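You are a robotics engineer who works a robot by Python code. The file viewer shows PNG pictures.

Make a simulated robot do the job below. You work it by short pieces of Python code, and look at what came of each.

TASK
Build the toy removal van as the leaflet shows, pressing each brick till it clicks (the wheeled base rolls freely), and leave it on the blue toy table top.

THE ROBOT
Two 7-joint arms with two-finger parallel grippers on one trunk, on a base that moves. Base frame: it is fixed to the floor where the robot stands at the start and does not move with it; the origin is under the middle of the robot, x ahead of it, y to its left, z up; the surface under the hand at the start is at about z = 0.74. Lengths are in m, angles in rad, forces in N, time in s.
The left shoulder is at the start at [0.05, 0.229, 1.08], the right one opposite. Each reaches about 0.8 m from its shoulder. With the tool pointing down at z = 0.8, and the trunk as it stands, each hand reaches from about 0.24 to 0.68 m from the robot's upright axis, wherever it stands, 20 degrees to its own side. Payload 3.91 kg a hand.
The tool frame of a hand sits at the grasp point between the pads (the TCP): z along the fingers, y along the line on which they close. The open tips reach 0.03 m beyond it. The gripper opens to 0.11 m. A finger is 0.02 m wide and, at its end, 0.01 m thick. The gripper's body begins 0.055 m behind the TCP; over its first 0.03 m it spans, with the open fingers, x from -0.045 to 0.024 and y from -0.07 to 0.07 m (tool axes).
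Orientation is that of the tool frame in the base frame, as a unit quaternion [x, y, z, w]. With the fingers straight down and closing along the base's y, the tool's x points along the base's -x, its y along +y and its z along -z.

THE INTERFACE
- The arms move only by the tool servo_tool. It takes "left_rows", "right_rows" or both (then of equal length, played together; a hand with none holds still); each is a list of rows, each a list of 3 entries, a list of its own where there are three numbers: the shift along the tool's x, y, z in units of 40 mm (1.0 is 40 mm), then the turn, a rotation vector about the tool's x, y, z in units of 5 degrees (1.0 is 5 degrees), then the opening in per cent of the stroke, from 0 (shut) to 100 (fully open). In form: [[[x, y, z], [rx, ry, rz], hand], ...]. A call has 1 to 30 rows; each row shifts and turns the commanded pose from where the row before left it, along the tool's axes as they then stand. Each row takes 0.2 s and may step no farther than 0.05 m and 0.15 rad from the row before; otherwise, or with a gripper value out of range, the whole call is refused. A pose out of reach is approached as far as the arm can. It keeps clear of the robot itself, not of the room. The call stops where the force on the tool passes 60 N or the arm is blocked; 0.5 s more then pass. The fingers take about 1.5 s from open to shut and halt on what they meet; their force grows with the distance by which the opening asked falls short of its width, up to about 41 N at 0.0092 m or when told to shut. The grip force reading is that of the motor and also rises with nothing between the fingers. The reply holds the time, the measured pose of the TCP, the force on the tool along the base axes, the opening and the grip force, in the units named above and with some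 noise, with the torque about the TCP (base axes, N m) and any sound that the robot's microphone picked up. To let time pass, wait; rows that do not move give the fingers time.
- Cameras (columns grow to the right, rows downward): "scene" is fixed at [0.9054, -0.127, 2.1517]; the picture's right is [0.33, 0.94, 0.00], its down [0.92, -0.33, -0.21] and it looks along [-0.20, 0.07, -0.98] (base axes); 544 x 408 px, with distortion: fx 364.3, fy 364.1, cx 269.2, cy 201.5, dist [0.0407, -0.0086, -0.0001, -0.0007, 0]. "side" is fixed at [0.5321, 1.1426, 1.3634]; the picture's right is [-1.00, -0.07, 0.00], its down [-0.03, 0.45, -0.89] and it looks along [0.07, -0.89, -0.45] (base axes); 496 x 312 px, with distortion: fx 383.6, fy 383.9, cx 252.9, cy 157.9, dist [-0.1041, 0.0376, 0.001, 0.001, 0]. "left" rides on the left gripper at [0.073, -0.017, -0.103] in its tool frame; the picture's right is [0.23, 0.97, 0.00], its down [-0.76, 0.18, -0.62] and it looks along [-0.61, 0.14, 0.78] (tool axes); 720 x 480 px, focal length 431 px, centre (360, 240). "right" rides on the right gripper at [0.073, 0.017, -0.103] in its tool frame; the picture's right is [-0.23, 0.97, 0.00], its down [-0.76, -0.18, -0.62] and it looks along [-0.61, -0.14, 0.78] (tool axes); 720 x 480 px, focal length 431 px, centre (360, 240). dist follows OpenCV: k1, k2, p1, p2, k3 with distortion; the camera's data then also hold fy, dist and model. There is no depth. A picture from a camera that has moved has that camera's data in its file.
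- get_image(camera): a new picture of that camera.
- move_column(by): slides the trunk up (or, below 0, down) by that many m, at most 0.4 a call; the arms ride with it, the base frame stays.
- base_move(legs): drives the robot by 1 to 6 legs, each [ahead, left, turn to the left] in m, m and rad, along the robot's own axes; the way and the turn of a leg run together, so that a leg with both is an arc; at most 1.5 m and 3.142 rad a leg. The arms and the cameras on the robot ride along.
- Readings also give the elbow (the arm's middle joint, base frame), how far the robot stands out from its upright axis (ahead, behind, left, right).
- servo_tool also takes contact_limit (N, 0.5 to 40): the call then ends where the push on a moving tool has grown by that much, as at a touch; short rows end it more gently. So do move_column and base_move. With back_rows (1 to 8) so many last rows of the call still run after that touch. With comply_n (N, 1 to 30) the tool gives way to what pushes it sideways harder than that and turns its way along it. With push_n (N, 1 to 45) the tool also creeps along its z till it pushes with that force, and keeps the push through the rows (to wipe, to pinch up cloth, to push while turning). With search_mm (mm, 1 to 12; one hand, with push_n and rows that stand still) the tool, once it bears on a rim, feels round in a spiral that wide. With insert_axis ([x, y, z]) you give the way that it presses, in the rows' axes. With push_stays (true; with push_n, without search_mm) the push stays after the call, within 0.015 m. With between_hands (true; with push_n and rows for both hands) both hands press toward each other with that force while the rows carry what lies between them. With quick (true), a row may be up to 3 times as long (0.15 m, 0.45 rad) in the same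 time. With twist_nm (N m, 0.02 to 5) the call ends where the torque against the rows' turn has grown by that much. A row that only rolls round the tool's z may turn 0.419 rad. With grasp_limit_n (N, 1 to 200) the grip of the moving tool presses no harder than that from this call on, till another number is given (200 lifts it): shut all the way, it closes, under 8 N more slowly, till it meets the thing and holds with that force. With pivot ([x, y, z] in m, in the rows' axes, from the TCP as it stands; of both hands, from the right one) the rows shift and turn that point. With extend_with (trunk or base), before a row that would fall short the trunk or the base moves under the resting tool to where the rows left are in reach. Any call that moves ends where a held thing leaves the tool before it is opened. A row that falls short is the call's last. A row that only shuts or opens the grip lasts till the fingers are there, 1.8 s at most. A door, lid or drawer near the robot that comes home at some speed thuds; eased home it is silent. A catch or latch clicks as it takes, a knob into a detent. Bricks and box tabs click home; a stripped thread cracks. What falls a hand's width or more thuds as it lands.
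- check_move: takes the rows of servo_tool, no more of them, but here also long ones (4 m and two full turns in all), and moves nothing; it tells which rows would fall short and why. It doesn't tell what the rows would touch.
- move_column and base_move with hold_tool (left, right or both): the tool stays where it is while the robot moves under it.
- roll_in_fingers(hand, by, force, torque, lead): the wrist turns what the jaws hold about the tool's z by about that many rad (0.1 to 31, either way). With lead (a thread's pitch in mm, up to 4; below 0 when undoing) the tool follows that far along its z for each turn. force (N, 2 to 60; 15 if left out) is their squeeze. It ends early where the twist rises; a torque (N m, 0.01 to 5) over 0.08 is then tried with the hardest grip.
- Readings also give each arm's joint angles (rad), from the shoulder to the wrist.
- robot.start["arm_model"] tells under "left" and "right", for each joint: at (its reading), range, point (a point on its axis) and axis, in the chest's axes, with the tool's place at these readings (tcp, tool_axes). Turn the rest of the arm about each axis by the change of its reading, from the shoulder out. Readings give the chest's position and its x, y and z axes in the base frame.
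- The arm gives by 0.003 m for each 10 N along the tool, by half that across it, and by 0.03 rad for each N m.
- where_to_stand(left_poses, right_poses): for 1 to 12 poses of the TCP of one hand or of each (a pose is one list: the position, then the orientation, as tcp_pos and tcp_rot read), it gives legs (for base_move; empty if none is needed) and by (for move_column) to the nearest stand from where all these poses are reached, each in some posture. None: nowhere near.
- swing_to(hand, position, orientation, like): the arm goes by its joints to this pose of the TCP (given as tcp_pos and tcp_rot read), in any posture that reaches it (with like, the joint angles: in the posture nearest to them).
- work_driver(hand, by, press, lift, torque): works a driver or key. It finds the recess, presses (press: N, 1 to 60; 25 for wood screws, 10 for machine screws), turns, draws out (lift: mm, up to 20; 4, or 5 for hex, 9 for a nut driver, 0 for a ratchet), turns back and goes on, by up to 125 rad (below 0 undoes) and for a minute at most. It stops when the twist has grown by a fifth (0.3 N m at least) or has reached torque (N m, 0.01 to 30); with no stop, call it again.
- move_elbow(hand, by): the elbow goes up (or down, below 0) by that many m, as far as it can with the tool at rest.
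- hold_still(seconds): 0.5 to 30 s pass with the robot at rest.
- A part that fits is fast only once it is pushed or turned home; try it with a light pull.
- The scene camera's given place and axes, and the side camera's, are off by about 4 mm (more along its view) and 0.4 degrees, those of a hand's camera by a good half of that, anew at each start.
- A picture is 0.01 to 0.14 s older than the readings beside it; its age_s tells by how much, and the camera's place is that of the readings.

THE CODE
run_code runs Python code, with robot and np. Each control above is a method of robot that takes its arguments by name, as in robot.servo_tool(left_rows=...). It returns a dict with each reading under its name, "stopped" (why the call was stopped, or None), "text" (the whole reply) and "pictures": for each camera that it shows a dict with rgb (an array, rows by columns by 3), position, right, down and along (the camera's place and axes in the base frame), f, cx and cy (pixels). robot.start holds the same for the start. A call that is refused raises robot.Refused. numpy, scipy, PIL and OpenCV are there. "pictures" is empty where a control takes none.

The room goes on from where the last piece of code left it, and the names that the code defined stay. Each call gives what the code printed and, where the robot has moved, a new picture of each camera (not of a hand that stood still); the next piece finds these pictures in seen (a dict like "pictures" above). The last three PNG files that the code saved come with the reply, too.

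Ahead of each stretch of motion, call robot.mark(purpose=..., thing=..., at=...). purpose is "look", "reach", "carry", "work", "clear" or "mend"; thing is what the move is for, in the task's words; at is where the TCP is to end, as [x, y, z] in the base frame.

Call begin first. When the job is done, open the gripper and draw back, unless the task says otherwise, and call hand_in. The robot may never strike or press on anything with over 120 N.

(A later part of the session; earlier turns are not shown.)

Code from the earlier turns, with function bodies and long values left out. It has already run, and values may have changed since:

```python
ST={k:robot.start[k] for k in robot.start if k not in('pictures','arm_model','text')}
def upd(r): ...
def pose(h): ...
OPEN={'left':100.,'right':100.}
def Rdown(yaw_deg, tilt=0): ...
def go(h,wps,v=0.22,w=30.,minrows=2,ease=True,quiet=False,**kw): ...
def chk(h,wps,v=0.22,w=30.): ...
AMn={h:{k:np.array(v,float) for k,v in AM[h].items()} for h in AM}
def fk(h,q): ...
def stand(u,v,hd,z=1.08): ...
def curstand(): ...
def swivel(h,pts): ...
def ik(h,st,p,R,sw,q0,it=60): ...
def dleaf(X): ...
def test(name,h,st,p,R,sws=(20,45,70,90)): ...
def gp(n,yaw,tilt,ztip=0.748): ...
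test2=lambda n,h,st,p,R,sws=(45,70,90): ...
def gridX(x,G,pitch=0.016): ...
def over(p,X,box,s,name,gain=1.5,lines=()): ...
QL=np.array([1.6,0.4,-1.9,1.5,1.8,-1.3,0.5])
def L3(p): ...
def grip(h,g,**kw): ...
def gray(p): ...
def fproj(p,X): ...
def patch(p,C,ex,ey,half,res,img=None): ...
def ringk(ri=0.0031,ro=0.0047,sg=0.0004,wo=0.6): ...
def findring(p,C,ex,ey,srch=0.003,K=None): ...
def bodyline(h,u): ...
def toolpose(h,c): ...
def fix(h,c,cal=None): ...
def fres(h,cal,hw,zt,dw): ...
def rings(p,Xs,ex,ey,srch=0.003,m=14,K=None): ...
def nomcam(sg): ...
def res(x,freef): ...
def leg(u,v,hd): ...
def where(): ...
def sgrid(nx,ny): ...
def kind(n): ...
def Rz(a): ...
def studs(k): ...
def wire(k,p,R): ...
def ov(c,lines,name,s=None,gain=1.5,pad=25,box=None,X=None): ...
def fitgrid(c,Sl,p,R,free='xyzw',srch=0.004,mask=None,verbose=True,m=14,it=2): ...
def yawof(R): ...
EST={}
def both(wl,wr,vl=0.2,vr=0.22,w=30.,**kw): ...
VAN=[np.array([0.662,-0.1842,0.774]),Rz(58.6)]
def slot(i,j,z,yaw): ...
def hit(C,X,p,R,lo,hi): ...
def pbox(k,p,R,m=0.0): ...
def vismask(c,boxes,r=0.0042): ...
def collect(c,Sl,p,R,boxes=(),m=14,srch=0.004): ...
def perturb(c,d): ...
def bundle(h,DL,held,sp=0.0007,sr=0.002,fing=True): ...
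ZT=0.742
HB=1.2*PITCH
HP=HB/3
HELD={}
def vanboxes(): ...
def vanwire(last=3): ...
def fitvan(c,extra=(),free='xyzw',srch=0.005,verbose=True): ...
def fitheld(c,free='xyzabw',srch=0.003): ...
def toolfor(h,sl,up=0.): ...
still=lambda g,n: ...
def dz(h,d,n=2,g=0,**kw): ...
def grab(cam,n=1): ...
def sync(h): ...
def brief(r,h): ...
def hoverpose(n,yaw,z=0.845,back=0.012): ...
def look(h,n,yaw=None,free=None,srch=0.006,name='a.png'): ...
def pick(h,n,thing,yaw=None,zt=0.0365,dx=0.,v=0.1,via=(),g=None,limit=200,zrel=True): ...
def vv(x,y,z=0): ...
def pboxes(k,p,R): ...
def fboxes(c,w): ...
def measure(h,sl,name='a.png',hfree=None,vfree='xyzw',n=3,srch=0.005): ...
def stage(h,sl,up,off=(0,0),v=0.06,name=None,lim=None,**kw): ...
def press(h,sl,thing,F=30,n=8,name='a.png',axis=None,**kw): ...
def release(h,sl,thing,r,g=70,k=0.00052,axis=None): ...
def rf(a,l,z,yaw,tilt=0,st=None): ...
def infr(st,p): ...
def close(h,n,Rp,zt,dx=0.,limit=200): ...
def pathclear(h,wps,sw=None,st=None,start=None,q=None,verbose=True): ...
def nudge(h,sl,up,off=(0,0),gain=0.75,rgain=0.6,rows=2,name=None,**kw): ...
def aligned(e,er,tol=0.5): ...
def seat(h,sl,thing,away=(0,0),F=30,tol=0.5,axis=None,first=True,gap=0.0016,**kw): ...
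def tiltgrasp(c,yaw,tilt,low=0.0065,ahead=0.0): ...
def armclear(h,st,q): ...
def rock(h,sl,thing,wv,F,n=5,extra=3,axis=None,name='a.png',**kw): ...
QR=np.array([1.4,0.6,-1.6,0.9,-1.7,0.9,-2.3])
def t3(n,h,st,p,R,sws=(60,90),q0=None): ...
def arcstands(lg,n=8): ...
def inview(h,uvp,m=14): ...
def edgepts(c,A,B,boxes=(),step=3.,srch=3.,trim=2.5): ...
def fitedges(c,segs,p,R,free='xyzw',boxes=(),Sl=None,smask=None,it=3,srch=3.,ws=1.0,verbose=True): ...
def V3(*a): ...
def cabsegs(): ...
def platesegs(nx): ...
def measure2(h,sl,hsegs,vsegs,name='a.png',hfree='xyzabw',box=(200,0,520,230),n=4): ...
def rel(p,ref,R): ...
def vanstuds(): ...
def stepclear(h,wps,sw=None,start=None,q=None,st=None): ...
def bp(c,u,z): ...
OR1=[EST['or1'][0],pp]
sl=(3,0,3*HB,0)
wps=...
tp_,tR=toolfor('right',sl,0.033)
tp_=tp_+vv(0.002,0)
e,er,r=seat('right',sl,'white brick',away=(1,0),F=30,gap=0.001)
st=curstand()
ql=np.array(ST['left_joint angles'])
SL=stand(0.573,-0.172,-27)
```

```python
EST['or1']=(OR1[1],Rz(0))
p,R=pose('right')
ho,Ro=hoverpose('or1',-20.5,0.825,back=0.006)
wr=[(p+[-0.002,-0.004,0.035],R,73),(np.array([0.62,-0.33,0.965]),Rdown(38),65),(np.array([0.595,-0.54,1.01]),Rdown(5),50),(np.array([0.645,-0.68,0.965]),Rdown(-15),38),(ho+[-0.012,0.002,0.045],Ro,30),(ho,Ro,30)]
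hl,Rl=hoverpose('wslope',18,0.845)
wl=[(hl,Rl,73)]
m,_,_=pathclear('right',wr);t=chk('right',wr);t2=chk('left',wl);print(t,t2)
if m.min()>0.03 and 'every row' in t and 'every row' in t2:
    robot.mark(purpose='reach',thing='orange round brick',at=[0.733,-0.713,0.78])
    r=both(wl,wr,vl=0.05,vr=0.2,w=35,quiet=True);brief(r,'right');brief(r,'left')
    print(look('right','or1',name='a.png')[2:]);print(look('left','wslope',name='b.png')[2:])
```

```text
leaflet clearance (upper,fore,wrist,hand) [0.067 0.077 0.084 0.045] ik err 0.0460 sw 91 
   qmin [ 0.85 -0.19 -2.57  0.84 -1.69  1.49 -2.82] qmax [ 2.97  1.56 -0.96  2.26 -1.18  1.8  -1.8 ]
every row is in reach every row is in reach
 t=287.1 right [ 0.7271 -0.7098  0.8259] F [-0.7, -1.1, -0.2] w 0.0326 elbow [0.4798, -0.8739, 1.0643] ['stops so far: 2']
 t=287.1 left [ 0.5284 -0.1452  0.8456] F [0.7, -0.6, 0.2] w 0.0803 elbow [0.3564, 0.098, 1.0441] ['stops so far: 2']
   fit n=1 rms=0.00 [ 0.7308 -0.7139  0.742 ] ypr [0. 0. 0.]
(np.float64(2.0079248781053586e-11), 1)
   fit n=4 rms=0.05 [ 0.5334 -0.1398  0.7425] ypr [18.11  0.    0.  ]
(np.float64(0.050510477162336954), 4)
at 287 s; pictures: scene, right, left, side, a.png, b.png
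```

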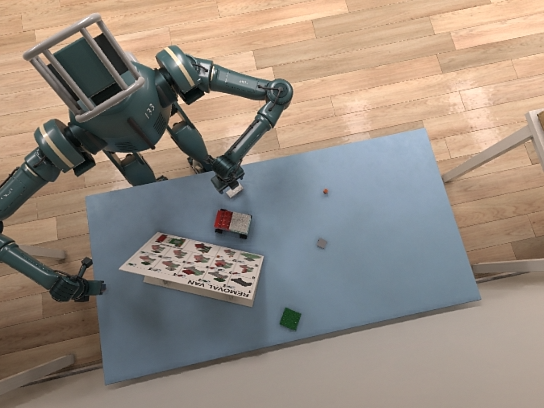

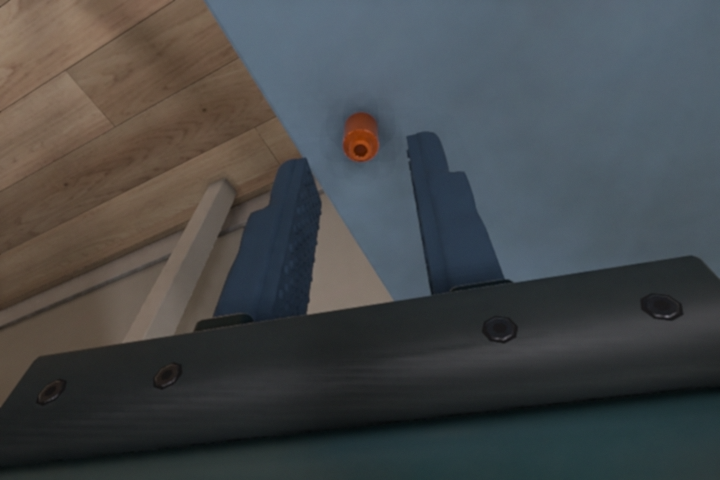

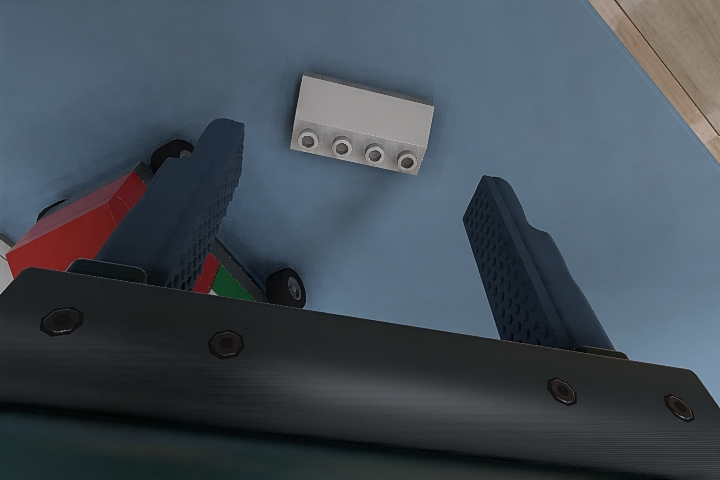

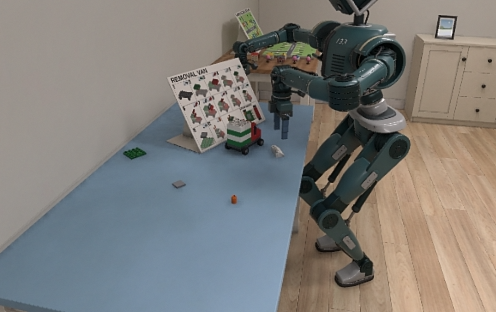

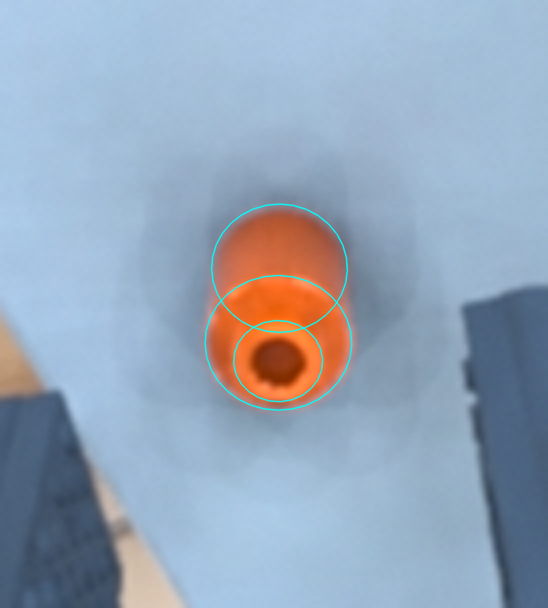

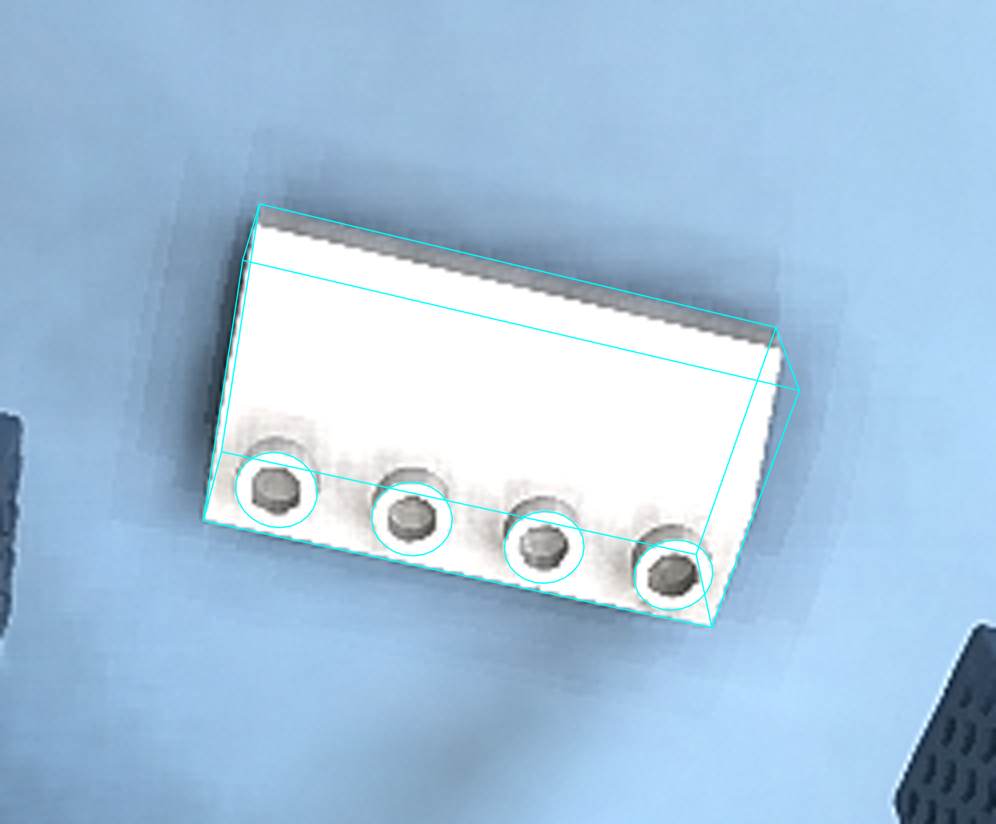

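```python
ztab_R=pick.c['tool'][0][2]-0.03568;print('table z by w3',ztab_R)
sync('left');sync('right')
po=EST['or1'][0];Ro=Rdown(-20.5);tgr=np.r_[po[:2],ztab_R+0.038]
ps,Rs=EST['wslope'];Rl=Rdown(yawof(Rs));tgl=np.r_[ps[:2],(ps[2]+ZT)/2+0.036]+Rl.apply([-0.002,0,0])
robot.mark(purpose='reach',thing='white slope and orange round brick',at=L3(tgl))
r=both([(tgl+[0,0,0.03],Rl,73),(tgl,Rl,73)],[(tgr+[0,0,0.02],Ro,30),(tgr,Ro,30)],vl=0.09,vr=0.065,quiet=True);brief(r,'left');brief(r,'right')
c0=fix('right',grab('right',8));pp,_,_,_=fitgrid(c0,studs('round'),np.r_[po[:2],ztab_R],Rz(0),'xy',0.004)
pt,Rt=c0['tool'];print('round in tool',(Rt.inv().apply(pp-pt)*1e3).round(2))
ov(c0,wire('round',pp,Rz(0)),'a.png',pad=50,s=5,gain=1.6)
if not r['stopped'] and abs(Rt.inv().apply(pp-pt)[0])<0.003:
    r=upd(robot.servo_tool(left_rows=[[[0,0,0],[0,0,0],0.]],right_rows=[[[0,0,0],[0,0,0],0.]]));OPEN['left']=OPEN['right']=0
    brief(r,'left');brief(r,'right');print(r['left_grip_force'],r['right_grip_force'])
    c=fix('right',grab('right',8));pt,Rt=c['tool'];ST['right_tcp_pos'],ST['right_tcp_rot']=pt,Rt.as_quat()
    HELD['right']=('round',Rt.inv().apply(np.r_[pt[:2],ztab_R]-pt),Rt.inv()*Rz(-20.5));fitheld(c,'xy',0.004);OR1PIC=c
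    k,hp,hR=HELD['right'];ov(c,wire(k,pt+Rt.apply(hp),Rt*hR),'a.png',gain=1.6,pad=40,s=6)
    c=fix('left',grab('left',3));pt,Rt=c['tool'];ST['left_tcp_pos'],ST['left_tcp_rot']=pt,Rt.as_quat()
    HELD['left']=('slope',np.array([0.002,0,0.036]),Rt.inv()*Rz(yawof(Rt)+180));fitheld(c,'xyzw',0.005)
    k,hp,hR=HELD['left'];ov(c,wire(k,pt+Rt.apply(hp),Rt*hR),'b.png',gain=1.3,pad=50,s=3);print('slope foot z',(pt+Rt.apply(hp))[2])
```

```text
table z by w3 0.7415567439510306
 t=288.5 left [ 0.5359 -0.1386  0.7767] F [0.1, 0.5, 0.2] w 0.0803 elbow [0.356, 0.0988, 1.0165] ['stops so far: 2']
 t=288.5 right [ 0.731  -0.7153  0.7802] F [-0.3, 0.2, 0.4] w 0.0326 elbow [0.4889, -0.8698, 1.055] ['stops so far: 2']
   fit n=1 rms=0.00 [ 0.7314 -0.7143  0.7416] ypr [0. 0. 0.]
round in tool [ 1.08  1.02 38.77]
 t=289.7 left [ 0.536  -0.1386  0.7768] F [0.7, -1.5, -0.5] w 0.0621 elbow [0.356, 0.0988, 1.0165] ['stops so far: 2']
 t=289.7 right [ 0.7311 -0.7153  0.7803] F [-0.4, -0.1, -0.1] w 0.0142 elbow [0.4889, -0.8698, 1.055] ['stops so far: 2']
41.1 41.1
   held n=1 rms=0.00 [ 1.05  0.17 38.89] rot [-0.16  0.24  0.05]
   held n=4 rms=0.06 [ 1.04  0.02 34.07] rot [-0.51  0.12  0.35]
slope foot z 0.7421378745180431
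at 290 s; pictures: scene, right, left, side, a.png, b.png
```

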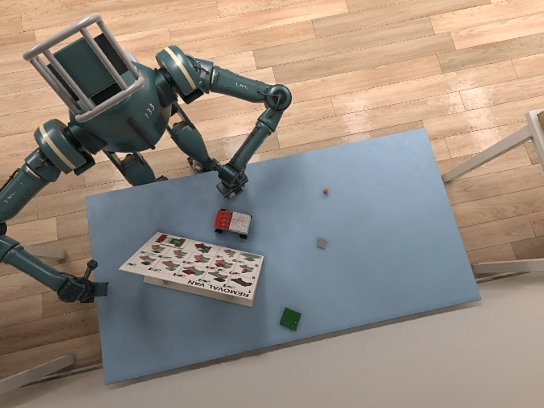

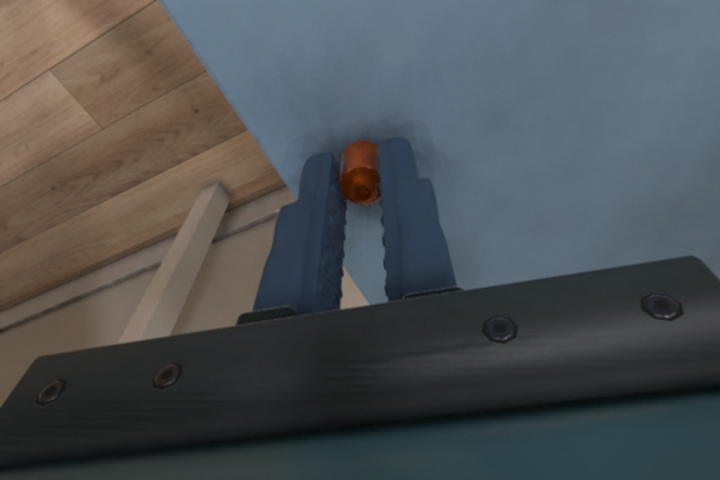

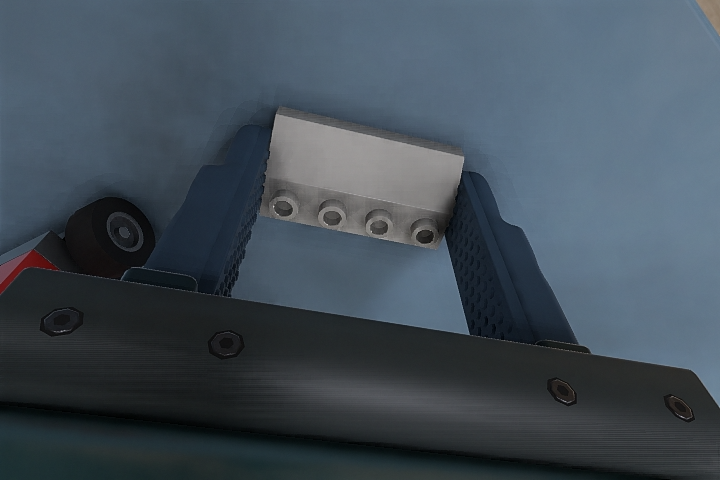

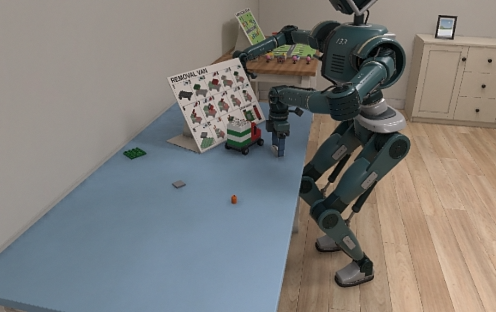

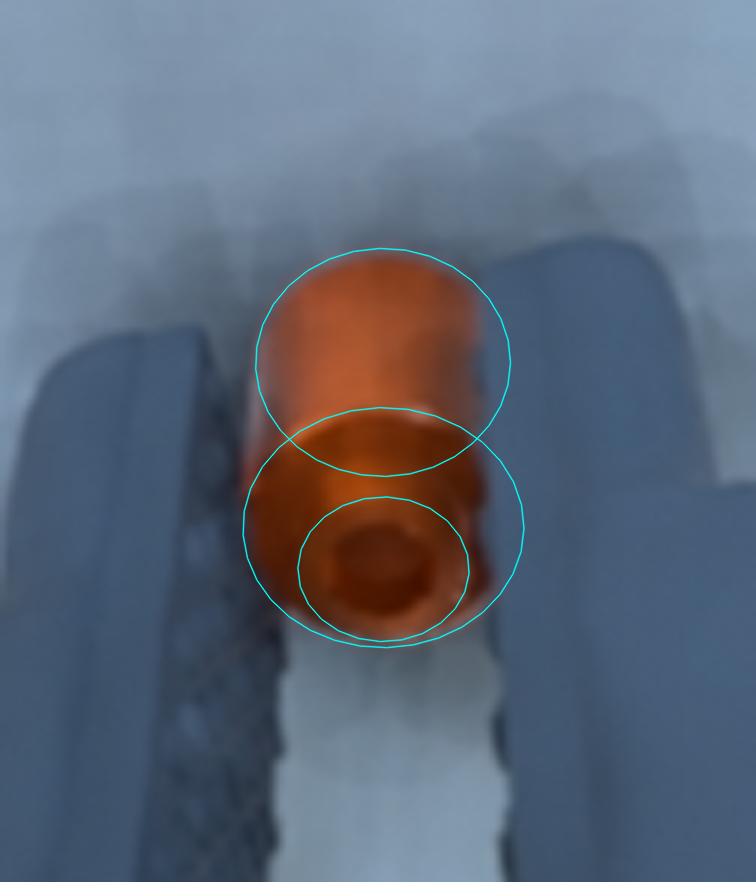

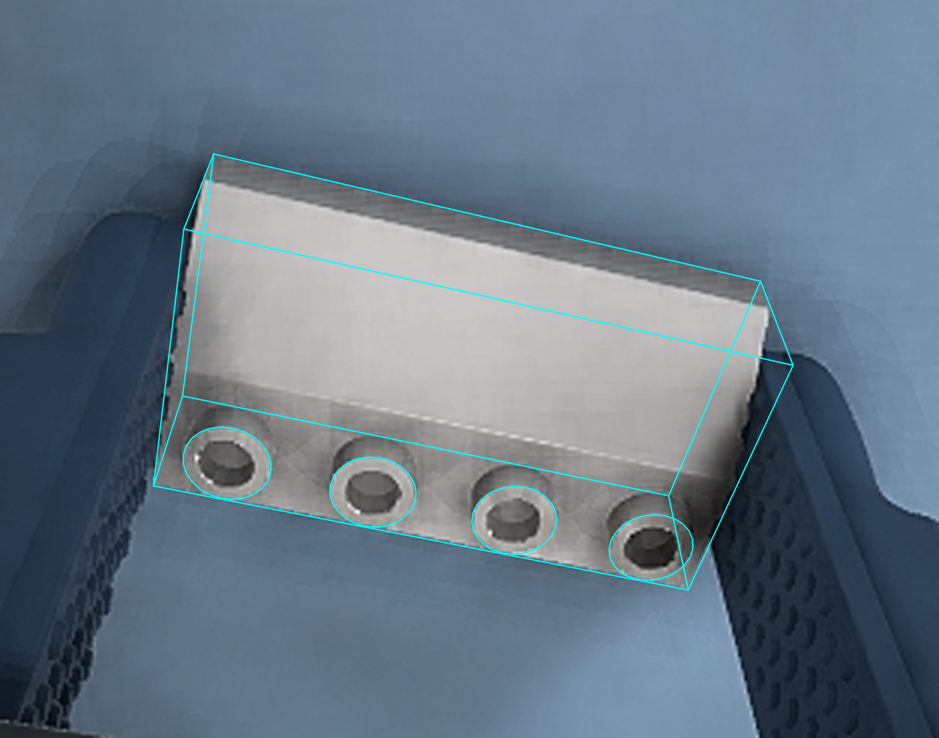

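```python
sl=(-1,0,3*HB+HP,0)
tp_,tR=toolfor('left',sl,0.026);tp_=tp_+vv(-0.004,0)
p,R=pose('left');pr,Rr=pose('right')
wl=[(p+[0,0,0.05],R,0),(np.array([0.56,-0.152,0.885]),Rdown(33),0),(tp_+[-0.04,0.022,0.012],Rdown(50),0),(tp_,tR,0)]
wr=[(pr+[0,0,0.04],Rr,0),(np.array([0.68,-0.71,0.88]),Rdown(-20.5),0)]
print(tp_,chk('left',wl),chk('right',wr));pathclear('left',wl);pathclear('right',wr)
robot.mark(purpose='carry',thing='white slope',at=L3(toolfor('left',sl)[0]))
r=both(wl,wr,vl=0.12,vr=0.07,w=30,quiet=True);brief(r,'left');brief(r,'right')
e,er=measure('left',sl,'a.png',srch=0.007)
```

```text
[ 0.6517 -0.2036  0.8962] every row is in reach every row is in reach
   leaflet clearance (upper,fore,wrist,hand) [0.441 0.204 0.147 0.089] ik err 0.0000 sw 90 
   qmin [ 1.38  0.39 -1.65  1.59  1.35 -1.6   1.31] qmax [ 1.61  0.78 -1.55  2.07  1.61 -1.44  1.92]
   leaflet clearance (upper,fore,wrist,hand) [0.307 0.112 0.107 0.077] ik err 0.1209 sw 81 
   qmin [ 0.08  1.43 -2.57  1.75 -1.63  1.32 -2.15] qmax [ 2.77  1.7  -0.18  2.   -1.5   1.52 -2.07]
 t=292.4 left [ 0.6541 -0.2038  0.8962] F [0.1, 0.6, -0.4] w 0.0621 elbow [0.4489, 0.0176, 1.0749] ['stops so far: 2']
 t=292.4 right [ 0.6786 -0.7094  0.8815] F [0.3, 0.4, 0.6] w 0.0142 elbow [0.4384, -0.8922, 1.0778] ['stops so far: 2']
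   held n=4 rms=0.02 [ 1.24 -0.02 33.86] rot [-0.51  0.12  0.25]
   fit n=16 rms=0.06 [ 0.6614 -0.1866  0.774 ] ypr [57.97  0.    0.  ]
   OFFSET mm (rear,near,up) [-3.81 -2.41 24.14] deg [ 0.14 -0.16  0.17]
at 292 s; pictures: scene, right, left, side, a.png
```

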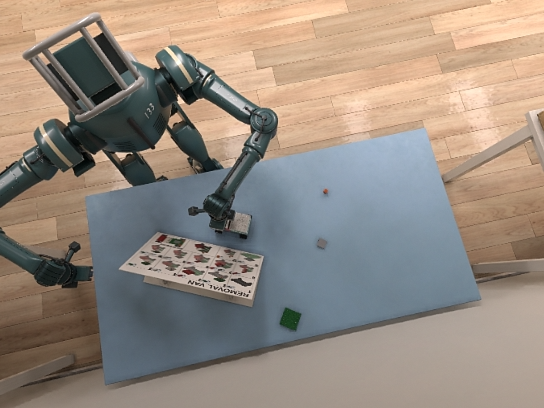

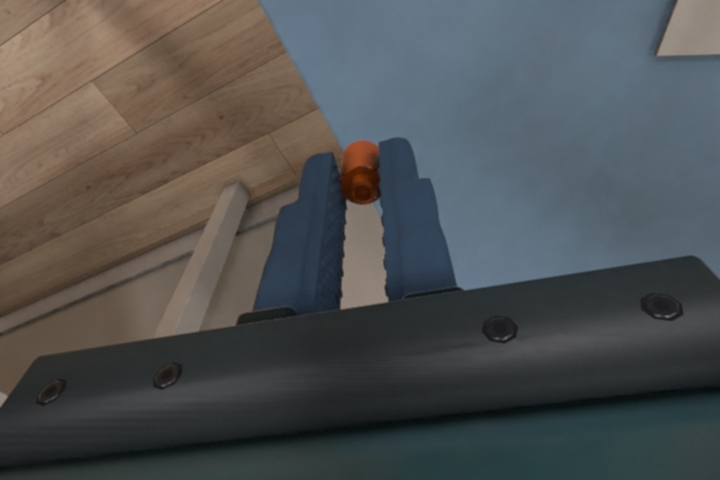

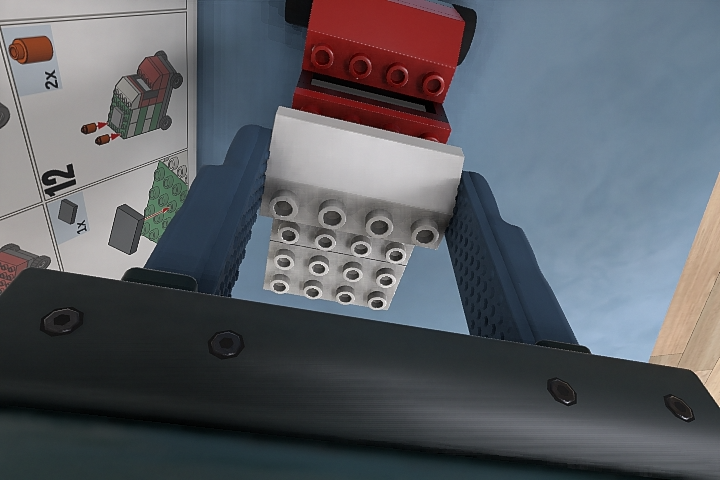

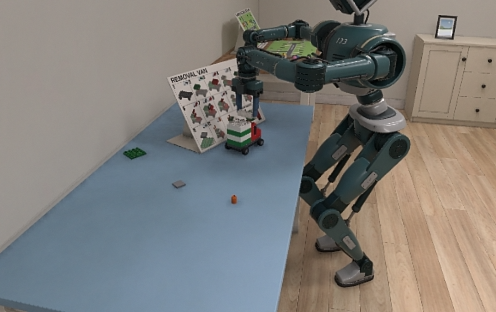

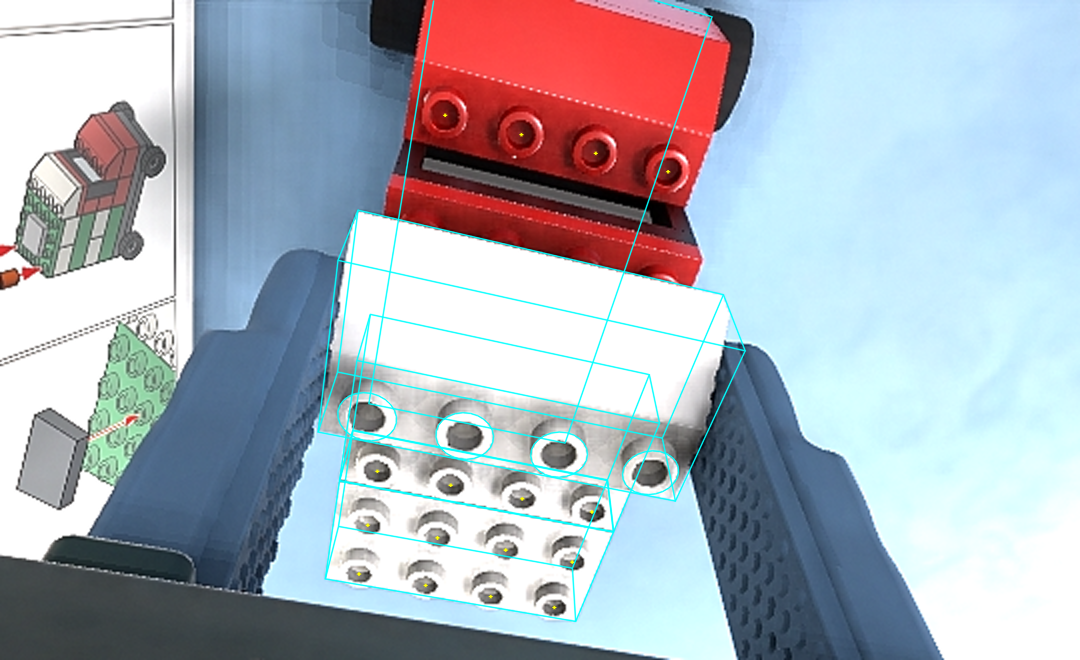

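```python
e,er,r=seat('left',sl,'white slope',away=(-1,0),F=30,gap=0.0013)
```

```text
t=293.5 left [ 0.6529 -0.2007  0.8808] F [0.1, 0.0, -0.4] w 0.0621 elbow [0.4491, 0.0194, 1.0649] ['stops so far: 2']
   held n=4 rms=0.02 [ 1.22 -0.03 33.87] rot [-0.51  0.12  0.24]
   fit n=12 rms=0.07 [ 0.6616 -0.1876  0.7745] ypr [57.9  0.   0. ]
   OFFSET mm (rear,near,up) [-2.12  0.46  8.14] deg [-0.01 -0.07  0.01]
 t=294.2 left [ 0.6523 -0.2     0.8769] F [0.1, -1.3, 0.4] w 0.0621 elbow [0.4478, 0.0205, 1.0629] ['stops so far: 2']
   held n=4 rms=0.02 [ 1.23 -0.03 33.86] rot [-0.51  0.12  0.24]
   fit n=16 rms=0.06 [ 0.6611 -0.1871  0.7751] ypr [57.8  0.   0. ]
   OFFSET mm (rear,near,up) [-0.4   0.86  3.98] deg [-0.01 -0.2   0.09]
 t=294.7 left [ 0.653  -0.2006  0.8761] F [0.5, 0.1, 0.4] w 0.0621 elbow [0.4478, 0.0205, 1.0629] ['stops so far: 2']
   held n=4 rms=0.02 [ 1.23 -0.03 33.86] rot [-0.51  0.12  0.23]
   fit n=16 rms=0.08 [ 0.6604 -0.1883  0.7758] ypr [57.91  0.    0.  ]
   OFFSET mm (rear,near,up) [-0.38  0.78  4.06] deg [-0.05  0.02  0.04]
 t=295.3 left [ 0.6536 -0.1992  0.8777] F [0.0, 0.2, 0.1] w 0.0621 elbow [0.4489, 0.0185, 1.0649] ['stops so far: 2']
   held n=4 rms=0.02 [ 1.2  -0.02 33.89] rot [-0.51  0.12  0.25]
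   fit n=12 rms=0.07 [ 0.662  -0.1857  0.7737] ypr [57.91  0.    0.  ]
   OFFSET mm (rear,near,up) [-0.26 -0.52  5.09] deg [ 0.01 -0.12  0.02]
!! not aligned
at 295 s; pictures: scene, left, side
```

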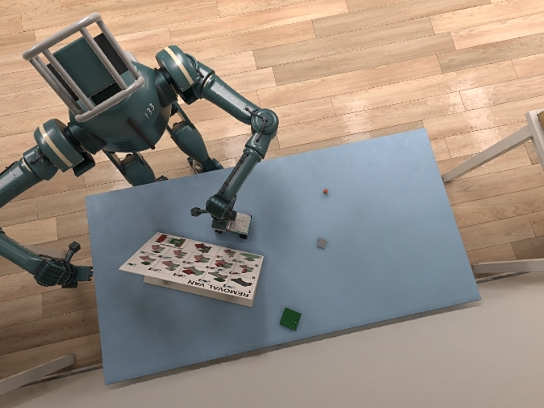

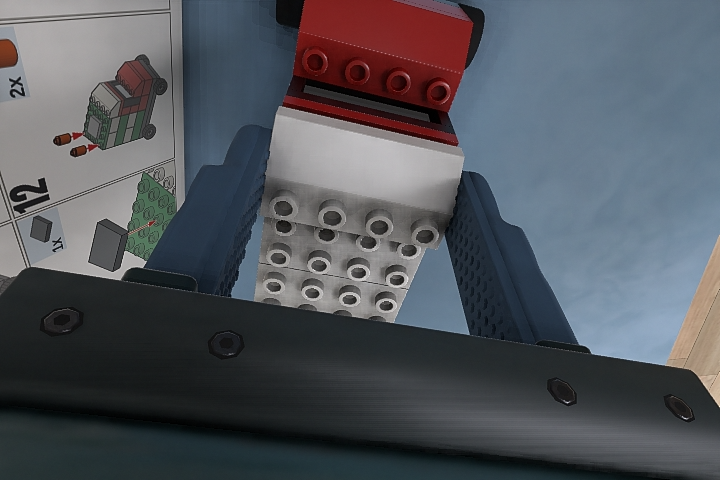

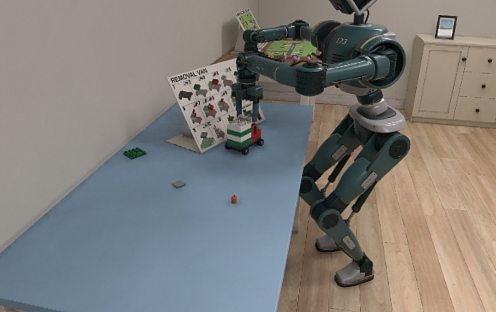

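```python
e,er,r=nudge('left',sl,0.0046,(-0.0001,0),gain=0.7)
if aligned(e,er,0.45): e,er,r=press('left',sl,'white slope',30)
```

```text
t=295.8 left [ 0.6536 -0.1992  0.8779] F [-0.7, -1.1, -0.1] w 0.0621 elbow [0.4489, 0.0185, 1.0649] ['stops so far: 2']
   held n=4 rms=0.02 [ 1.2  -0.02 33.89] rot [-0.51  0.12  0.25]
   fit n=12 rms=0.07 [ 0.662  -0.1857  0.7737] ypr [57.9  0.   0. ]
   OFFSET mm (rear,near,up) [-0.21 -0.57  5.22] deg [-0.01 -0.15  0.02]
at 296 s; pictures: scene, side
```

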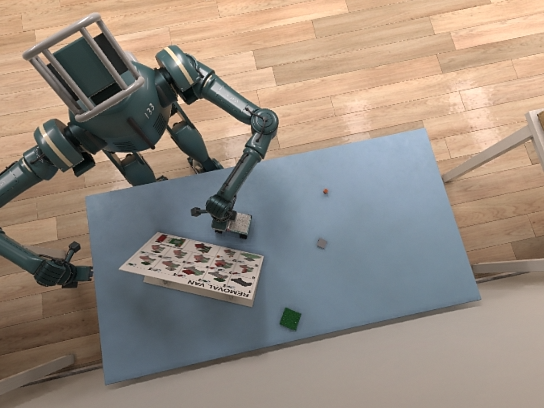

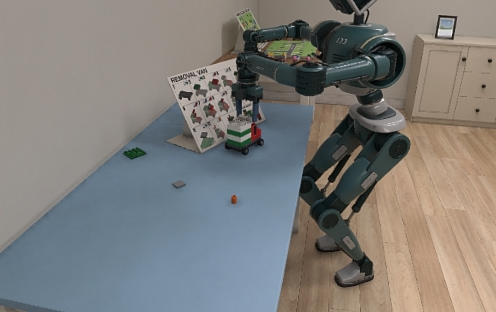

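```python
e,er,r=press('left',sl,'white slope',30)
```

```text
t=297.8 left [ 0.6552 -0.1993  0.8752] F [-3.9, 1.3, 30.2] w 0.0621 elbow [0.4479, 0.0199, 1.0593] ['stops so far: 2']
   torque [0.09, 0.33, 0.0]
   held n=4 rms=0.02 [ 1.22 -0.01 33.87] rot [-0.51  0.12  0.23]
   fit n=16 rms=0.06 [ 0.6623 -0.1871  0.7745] ypr [57.97  0.    0.  ]
   OFFSET mm (rear,near,up) [-0.24 -0.58  3.86] deg [-0.07 -0.14  0.04]
at 298 s; pictures: scene, side, a.png
```

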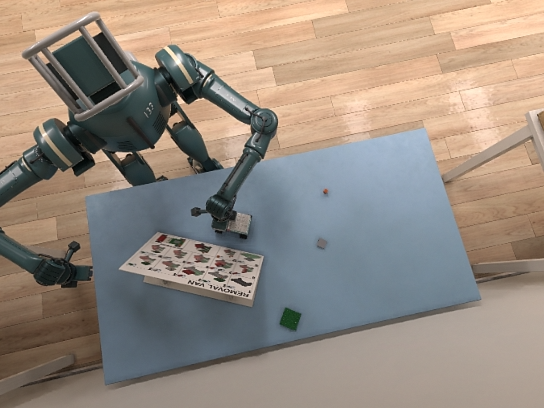

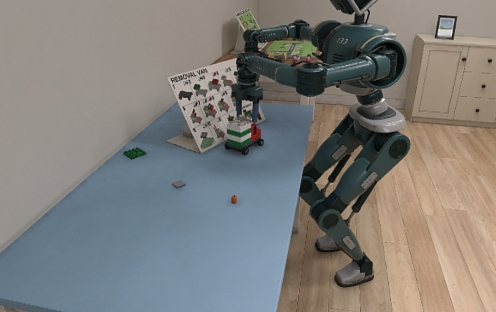

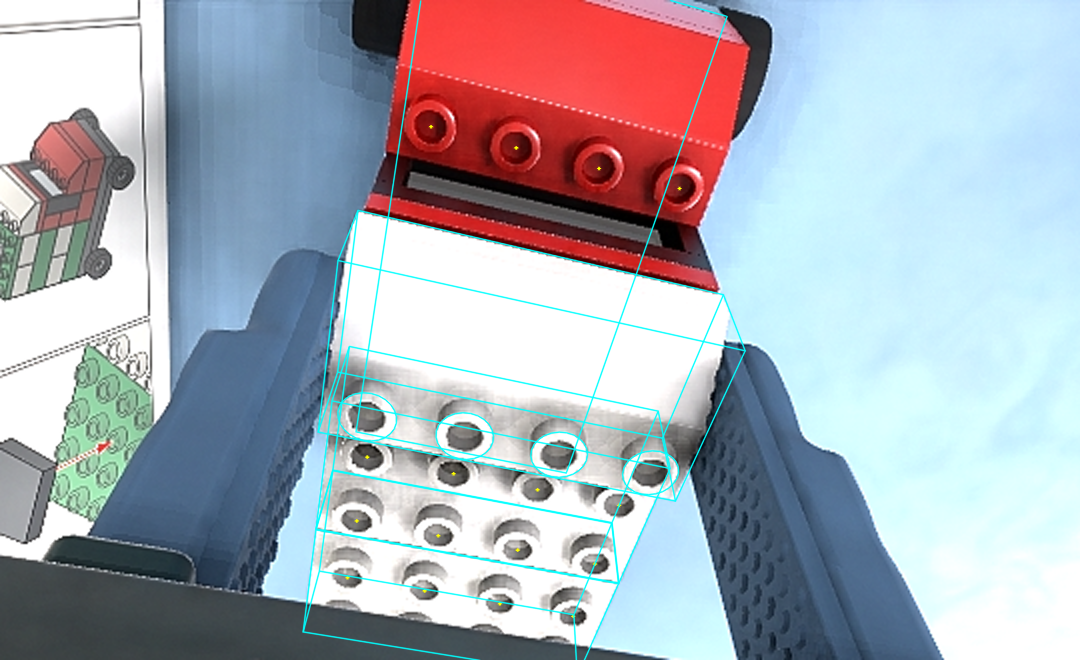

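```python
h='left';robot.mark(purpose='mend',thing='white slope',at=L3(toolfor(h,sl)[0]))
Rinv=pose(h)[1].inv()
rows=[[L3(Rinv.apply([0,0,30*0.00044/3])/0.04),[0,0,0],0.]]*3+[[L3(Rinv.apply(vv(0.0001,0.0005,0.0006))/0.04),[0,0,0],0.]]+still(0,1)
r=upd(robot.servo_tool(left_rows=rows));brief(r,h)
e,er=measure(h,sl,'a.png')
if aligned(e,er,0.35): e,er,r=press('left',sl,'white slope',30)
```

```text
t=298.9 left [ 0.6536 -0.201   0.8756] F [0.9, -1.9, 2.6] w 0.0621 elbow [0.4471, 0.0211, 1.0597] ['stops so far: 2']
   held n=4 rms=0.03 [ 1.24 -0.04 33.83] rot [-0.51  0.12  0.21]
   fit n=12 rms=0.08 [ 0.6603 -0.1875  0.7749] ypr [57.93  0.    0.  ]
   OFFSET mm (rear,near,up) [0.46 0.02 3.34] deg [-0.07 -0.03  0.03]
at 299 s; pictures: scene, side, a.png
```

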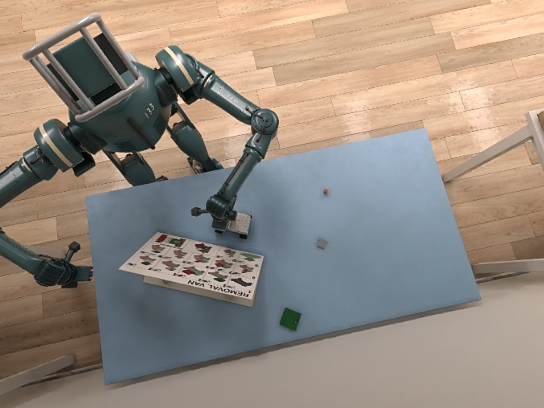

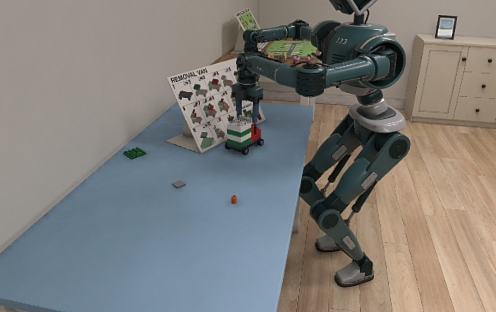

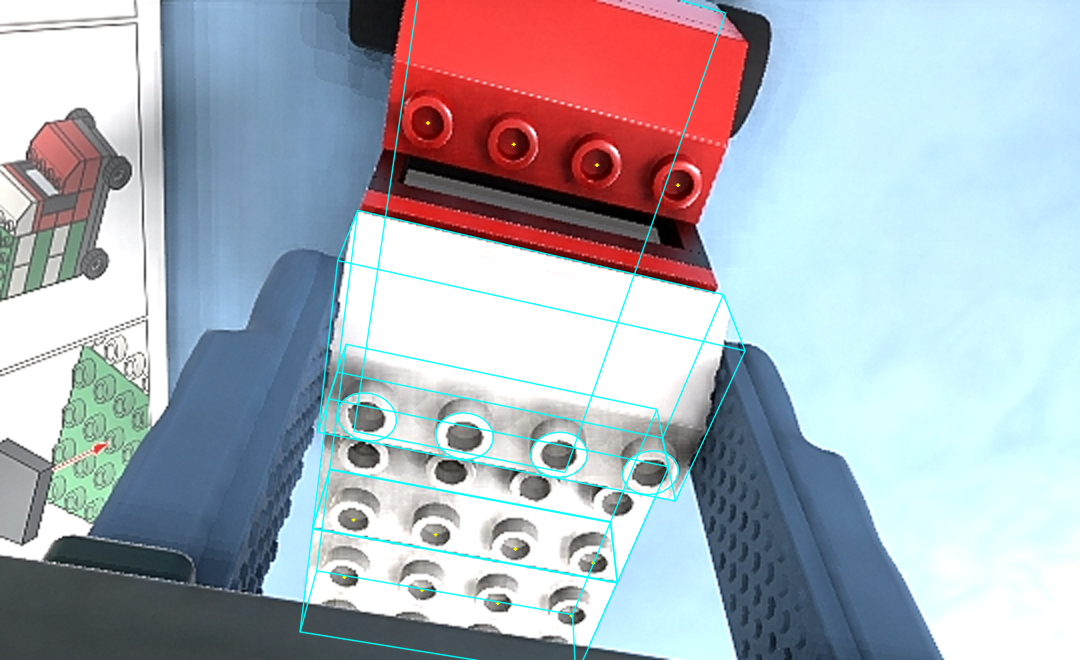

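```python
e,er,r=press('left',sl,'white slope',30)
```

```text
t=300.7 left [ 0.6535 -0.2003  0.8723] F [-3.5, 2.7, 29.0] w 0.0621 elbow [0.4478, 0.0195, 1.0563] ['heard: click', 'stops so far: 2']
   torque [0.06, 0.28, -0.02]
   held n=4 rms=0.01 [ 1.23 -0.02 33.81] rot [-0.51  0.12  0.24]
   fit n=12 rms=0.05 [ 0.6614 -0.1896  0.7744] ypr [57.98  0.    0.  ]
   OFFSET mm (rear,near,up) [ 0.45  0.   -0.18] deg [-0.18 -0.06 -0.03]
at 301 s; pictures: scene, left, side, a.png
```

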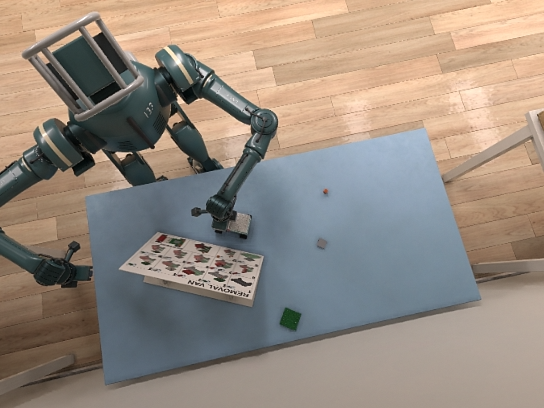

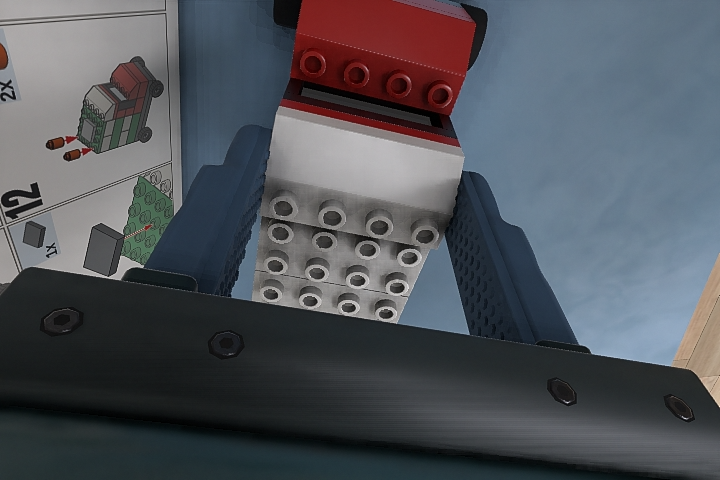

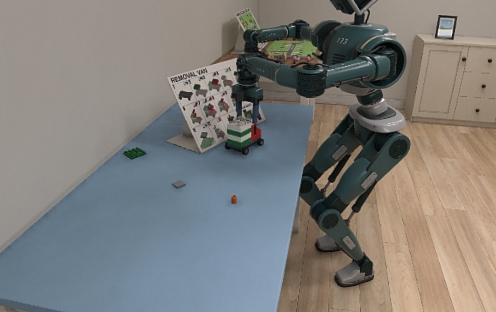

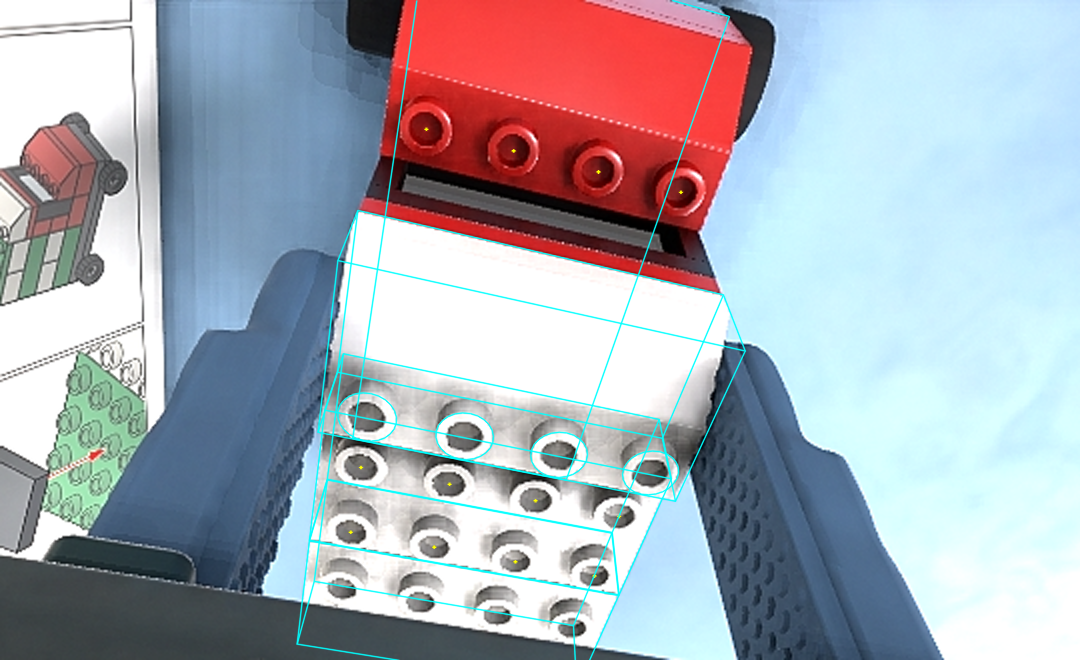

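```python
p,R=release('left',sl,'white slope',r,g=73,k=0.00044)
c=fix('left',grab('left',3));fitvan(c,fboxes(c,ST['left_width']))
where()
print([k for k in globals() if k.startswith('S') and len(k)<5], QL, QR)
print(AMn['left']['range'].round(2).tolist())
ql=np.array(ST['left_joint angles'])
gp=np.array([1.0645,-0.095])
for (u,v,hd) in[(0.573,-0.172,-27),(0.60,-0.172,-27),(0.55,-0.172,-27),(0.60,-0.172,-20)]:
  for z in(1.08,1.0):
    st=stand(u,v,hd,z)
    for tilt in(0,10,15,20):
        pg,Rg=tiltgrasp(gp,-41,tilt,0.0)
        q,e,s=ik('left',st,pg,Rg,90,np.array([1.5,0.3,-1.57,0.8,1.5,-1.5,0.8]),100)
        print((u,v,hd,z),tilt,'%.4f'%e,q.round(2),armclear('left',st,q).round(3))
```

```text
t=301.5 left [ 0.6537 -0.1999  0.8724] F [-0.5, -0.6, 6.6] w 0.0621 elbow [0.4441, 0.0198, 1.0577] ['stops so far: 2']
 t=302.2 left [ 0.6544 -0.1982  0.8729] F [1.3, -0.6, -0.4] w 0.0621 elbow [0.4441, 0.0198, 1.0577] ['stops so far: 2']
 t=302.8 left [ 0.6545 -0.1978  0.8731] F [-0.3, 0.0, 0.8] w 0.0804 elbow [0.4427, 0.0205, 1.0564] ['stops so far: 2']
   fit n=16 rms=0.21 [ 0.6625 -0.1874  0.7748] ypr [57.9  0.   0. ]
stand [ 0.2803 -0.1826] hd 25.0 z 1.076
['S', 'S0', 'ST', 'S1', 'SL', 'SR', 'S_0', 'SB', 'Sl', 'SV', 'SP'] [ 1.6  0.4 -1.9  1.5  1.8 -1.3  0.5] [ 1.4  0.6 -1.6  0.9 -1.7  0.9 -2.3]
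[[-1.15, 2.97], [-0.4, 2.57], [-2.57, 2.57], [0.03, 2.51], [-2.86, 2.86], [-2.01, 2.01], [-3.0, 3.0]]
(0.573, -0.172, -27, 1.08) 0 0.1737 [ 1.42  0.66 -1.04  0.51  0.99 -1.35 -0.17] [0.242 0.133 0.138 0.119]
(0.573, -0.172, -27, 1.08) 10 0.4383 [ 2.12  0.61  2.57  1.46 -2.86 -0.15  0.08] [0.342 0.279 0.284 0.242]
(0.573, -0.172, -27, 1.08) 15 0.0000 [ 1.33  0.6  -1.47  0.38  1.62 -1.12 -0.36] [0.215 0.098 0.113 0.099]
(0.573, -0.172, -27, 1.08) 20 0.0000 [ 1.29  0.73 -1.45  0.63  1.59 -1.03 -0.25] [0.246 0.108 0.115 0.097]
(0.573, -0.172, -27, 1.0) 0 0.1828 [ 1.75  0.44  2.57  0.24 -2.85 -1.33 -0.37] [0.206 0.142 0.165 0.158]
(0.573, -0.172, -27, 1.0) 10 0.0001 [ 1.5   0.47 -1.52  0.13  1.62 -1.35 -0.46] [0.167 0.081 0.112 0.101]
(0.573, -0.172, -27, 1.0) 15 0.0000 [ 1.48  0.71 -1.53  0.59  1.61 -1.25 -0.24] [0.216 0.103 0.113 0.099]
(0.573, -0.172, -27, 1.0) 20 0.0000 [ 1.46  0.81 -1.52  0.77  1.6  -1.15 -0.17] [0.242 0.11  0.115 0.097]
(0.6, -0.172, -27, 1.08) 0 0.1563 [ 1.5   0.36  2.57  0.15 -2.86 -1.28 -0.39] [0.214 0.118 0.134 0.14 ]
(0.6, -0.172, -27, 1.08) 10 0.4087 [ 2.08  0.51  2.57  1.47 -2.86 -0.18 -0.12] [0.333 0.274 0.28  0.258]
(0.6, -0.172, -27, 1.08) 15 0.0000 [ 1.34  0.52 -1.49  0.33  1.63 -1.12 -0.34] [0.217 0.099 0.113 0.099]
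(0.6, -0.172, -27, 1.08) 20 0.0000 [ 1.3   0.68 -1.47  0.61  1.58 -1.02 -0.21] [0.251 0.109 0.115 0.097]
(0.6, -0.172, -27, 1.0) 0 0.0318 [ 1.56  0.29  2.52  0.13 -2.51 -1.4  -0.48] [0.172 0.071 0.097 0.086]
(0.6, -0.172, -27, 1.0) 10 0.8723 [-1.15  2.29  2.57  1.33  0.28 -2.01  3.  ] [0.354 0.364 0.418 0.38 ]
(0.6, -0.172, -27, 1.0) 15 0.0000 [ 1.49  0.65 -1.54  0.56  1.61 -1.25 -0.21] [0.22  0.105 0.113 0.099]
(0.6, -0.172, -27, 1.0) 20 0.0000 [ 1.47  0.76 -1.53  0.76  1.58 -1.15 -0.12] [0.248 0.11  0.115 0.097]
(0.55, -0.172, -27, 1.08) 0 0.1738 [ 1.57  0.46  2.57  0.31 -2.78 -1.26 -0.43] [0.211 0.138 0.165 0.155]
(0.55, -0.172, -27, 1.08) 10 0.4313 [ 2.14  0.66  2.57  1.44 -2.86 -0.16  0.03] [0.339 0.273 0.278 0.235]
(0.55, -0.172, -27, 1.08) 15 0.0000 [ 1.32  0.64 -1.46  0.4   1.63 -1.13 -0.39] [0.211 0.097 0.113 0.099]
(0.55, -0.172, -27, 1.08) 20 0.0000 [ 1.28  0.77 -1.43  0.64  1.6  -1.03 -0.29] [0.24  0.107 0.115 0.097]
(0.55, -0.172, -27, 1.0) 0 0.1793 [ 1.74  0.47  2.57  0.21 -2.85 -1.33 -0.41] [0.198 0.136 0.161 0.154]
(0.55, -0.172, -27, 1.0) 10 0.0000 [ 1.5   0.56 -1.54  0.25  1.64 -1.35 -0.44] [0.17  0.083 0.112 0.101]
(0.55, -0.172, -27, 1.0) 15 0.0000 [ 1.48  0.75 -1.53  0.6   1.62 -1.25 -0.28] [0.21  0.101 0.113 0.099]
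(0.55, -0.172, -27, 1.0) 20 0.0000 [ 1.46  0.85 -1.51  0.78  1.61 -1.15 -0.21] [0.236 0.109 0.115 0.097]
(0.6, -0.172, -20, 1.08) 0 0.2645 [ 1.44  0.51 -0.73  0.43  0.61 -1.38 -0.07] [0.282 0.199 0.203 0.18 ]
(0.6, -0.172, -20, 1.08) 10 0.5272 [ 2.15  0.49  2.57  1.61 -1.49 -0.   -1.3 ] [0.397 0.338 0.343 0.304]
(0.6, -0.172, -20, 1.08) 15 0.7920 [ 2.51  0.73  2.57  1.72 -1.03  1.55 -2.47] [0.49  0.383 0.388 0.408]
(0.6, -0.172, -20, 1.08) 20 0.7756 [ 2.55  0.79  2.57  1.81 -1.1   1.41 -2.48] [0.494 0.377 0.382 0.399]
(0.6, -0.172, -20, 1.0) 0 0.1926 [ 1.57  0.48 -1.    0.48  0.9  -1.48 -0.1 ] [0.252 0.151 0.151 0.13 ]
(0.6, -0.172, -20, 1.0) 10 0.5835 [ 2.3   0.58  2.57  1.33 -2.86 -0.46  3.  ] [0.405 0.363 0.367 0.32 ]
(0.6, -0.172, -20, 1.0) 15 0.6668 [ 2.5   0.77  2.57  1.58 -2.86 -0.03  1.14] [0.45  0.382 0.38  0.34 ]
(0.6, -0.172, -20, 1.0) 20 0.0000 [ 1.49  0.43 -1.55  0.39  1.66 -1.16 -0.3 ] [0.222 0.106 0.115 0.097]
at 303 s; pictures: scene, left, side
```

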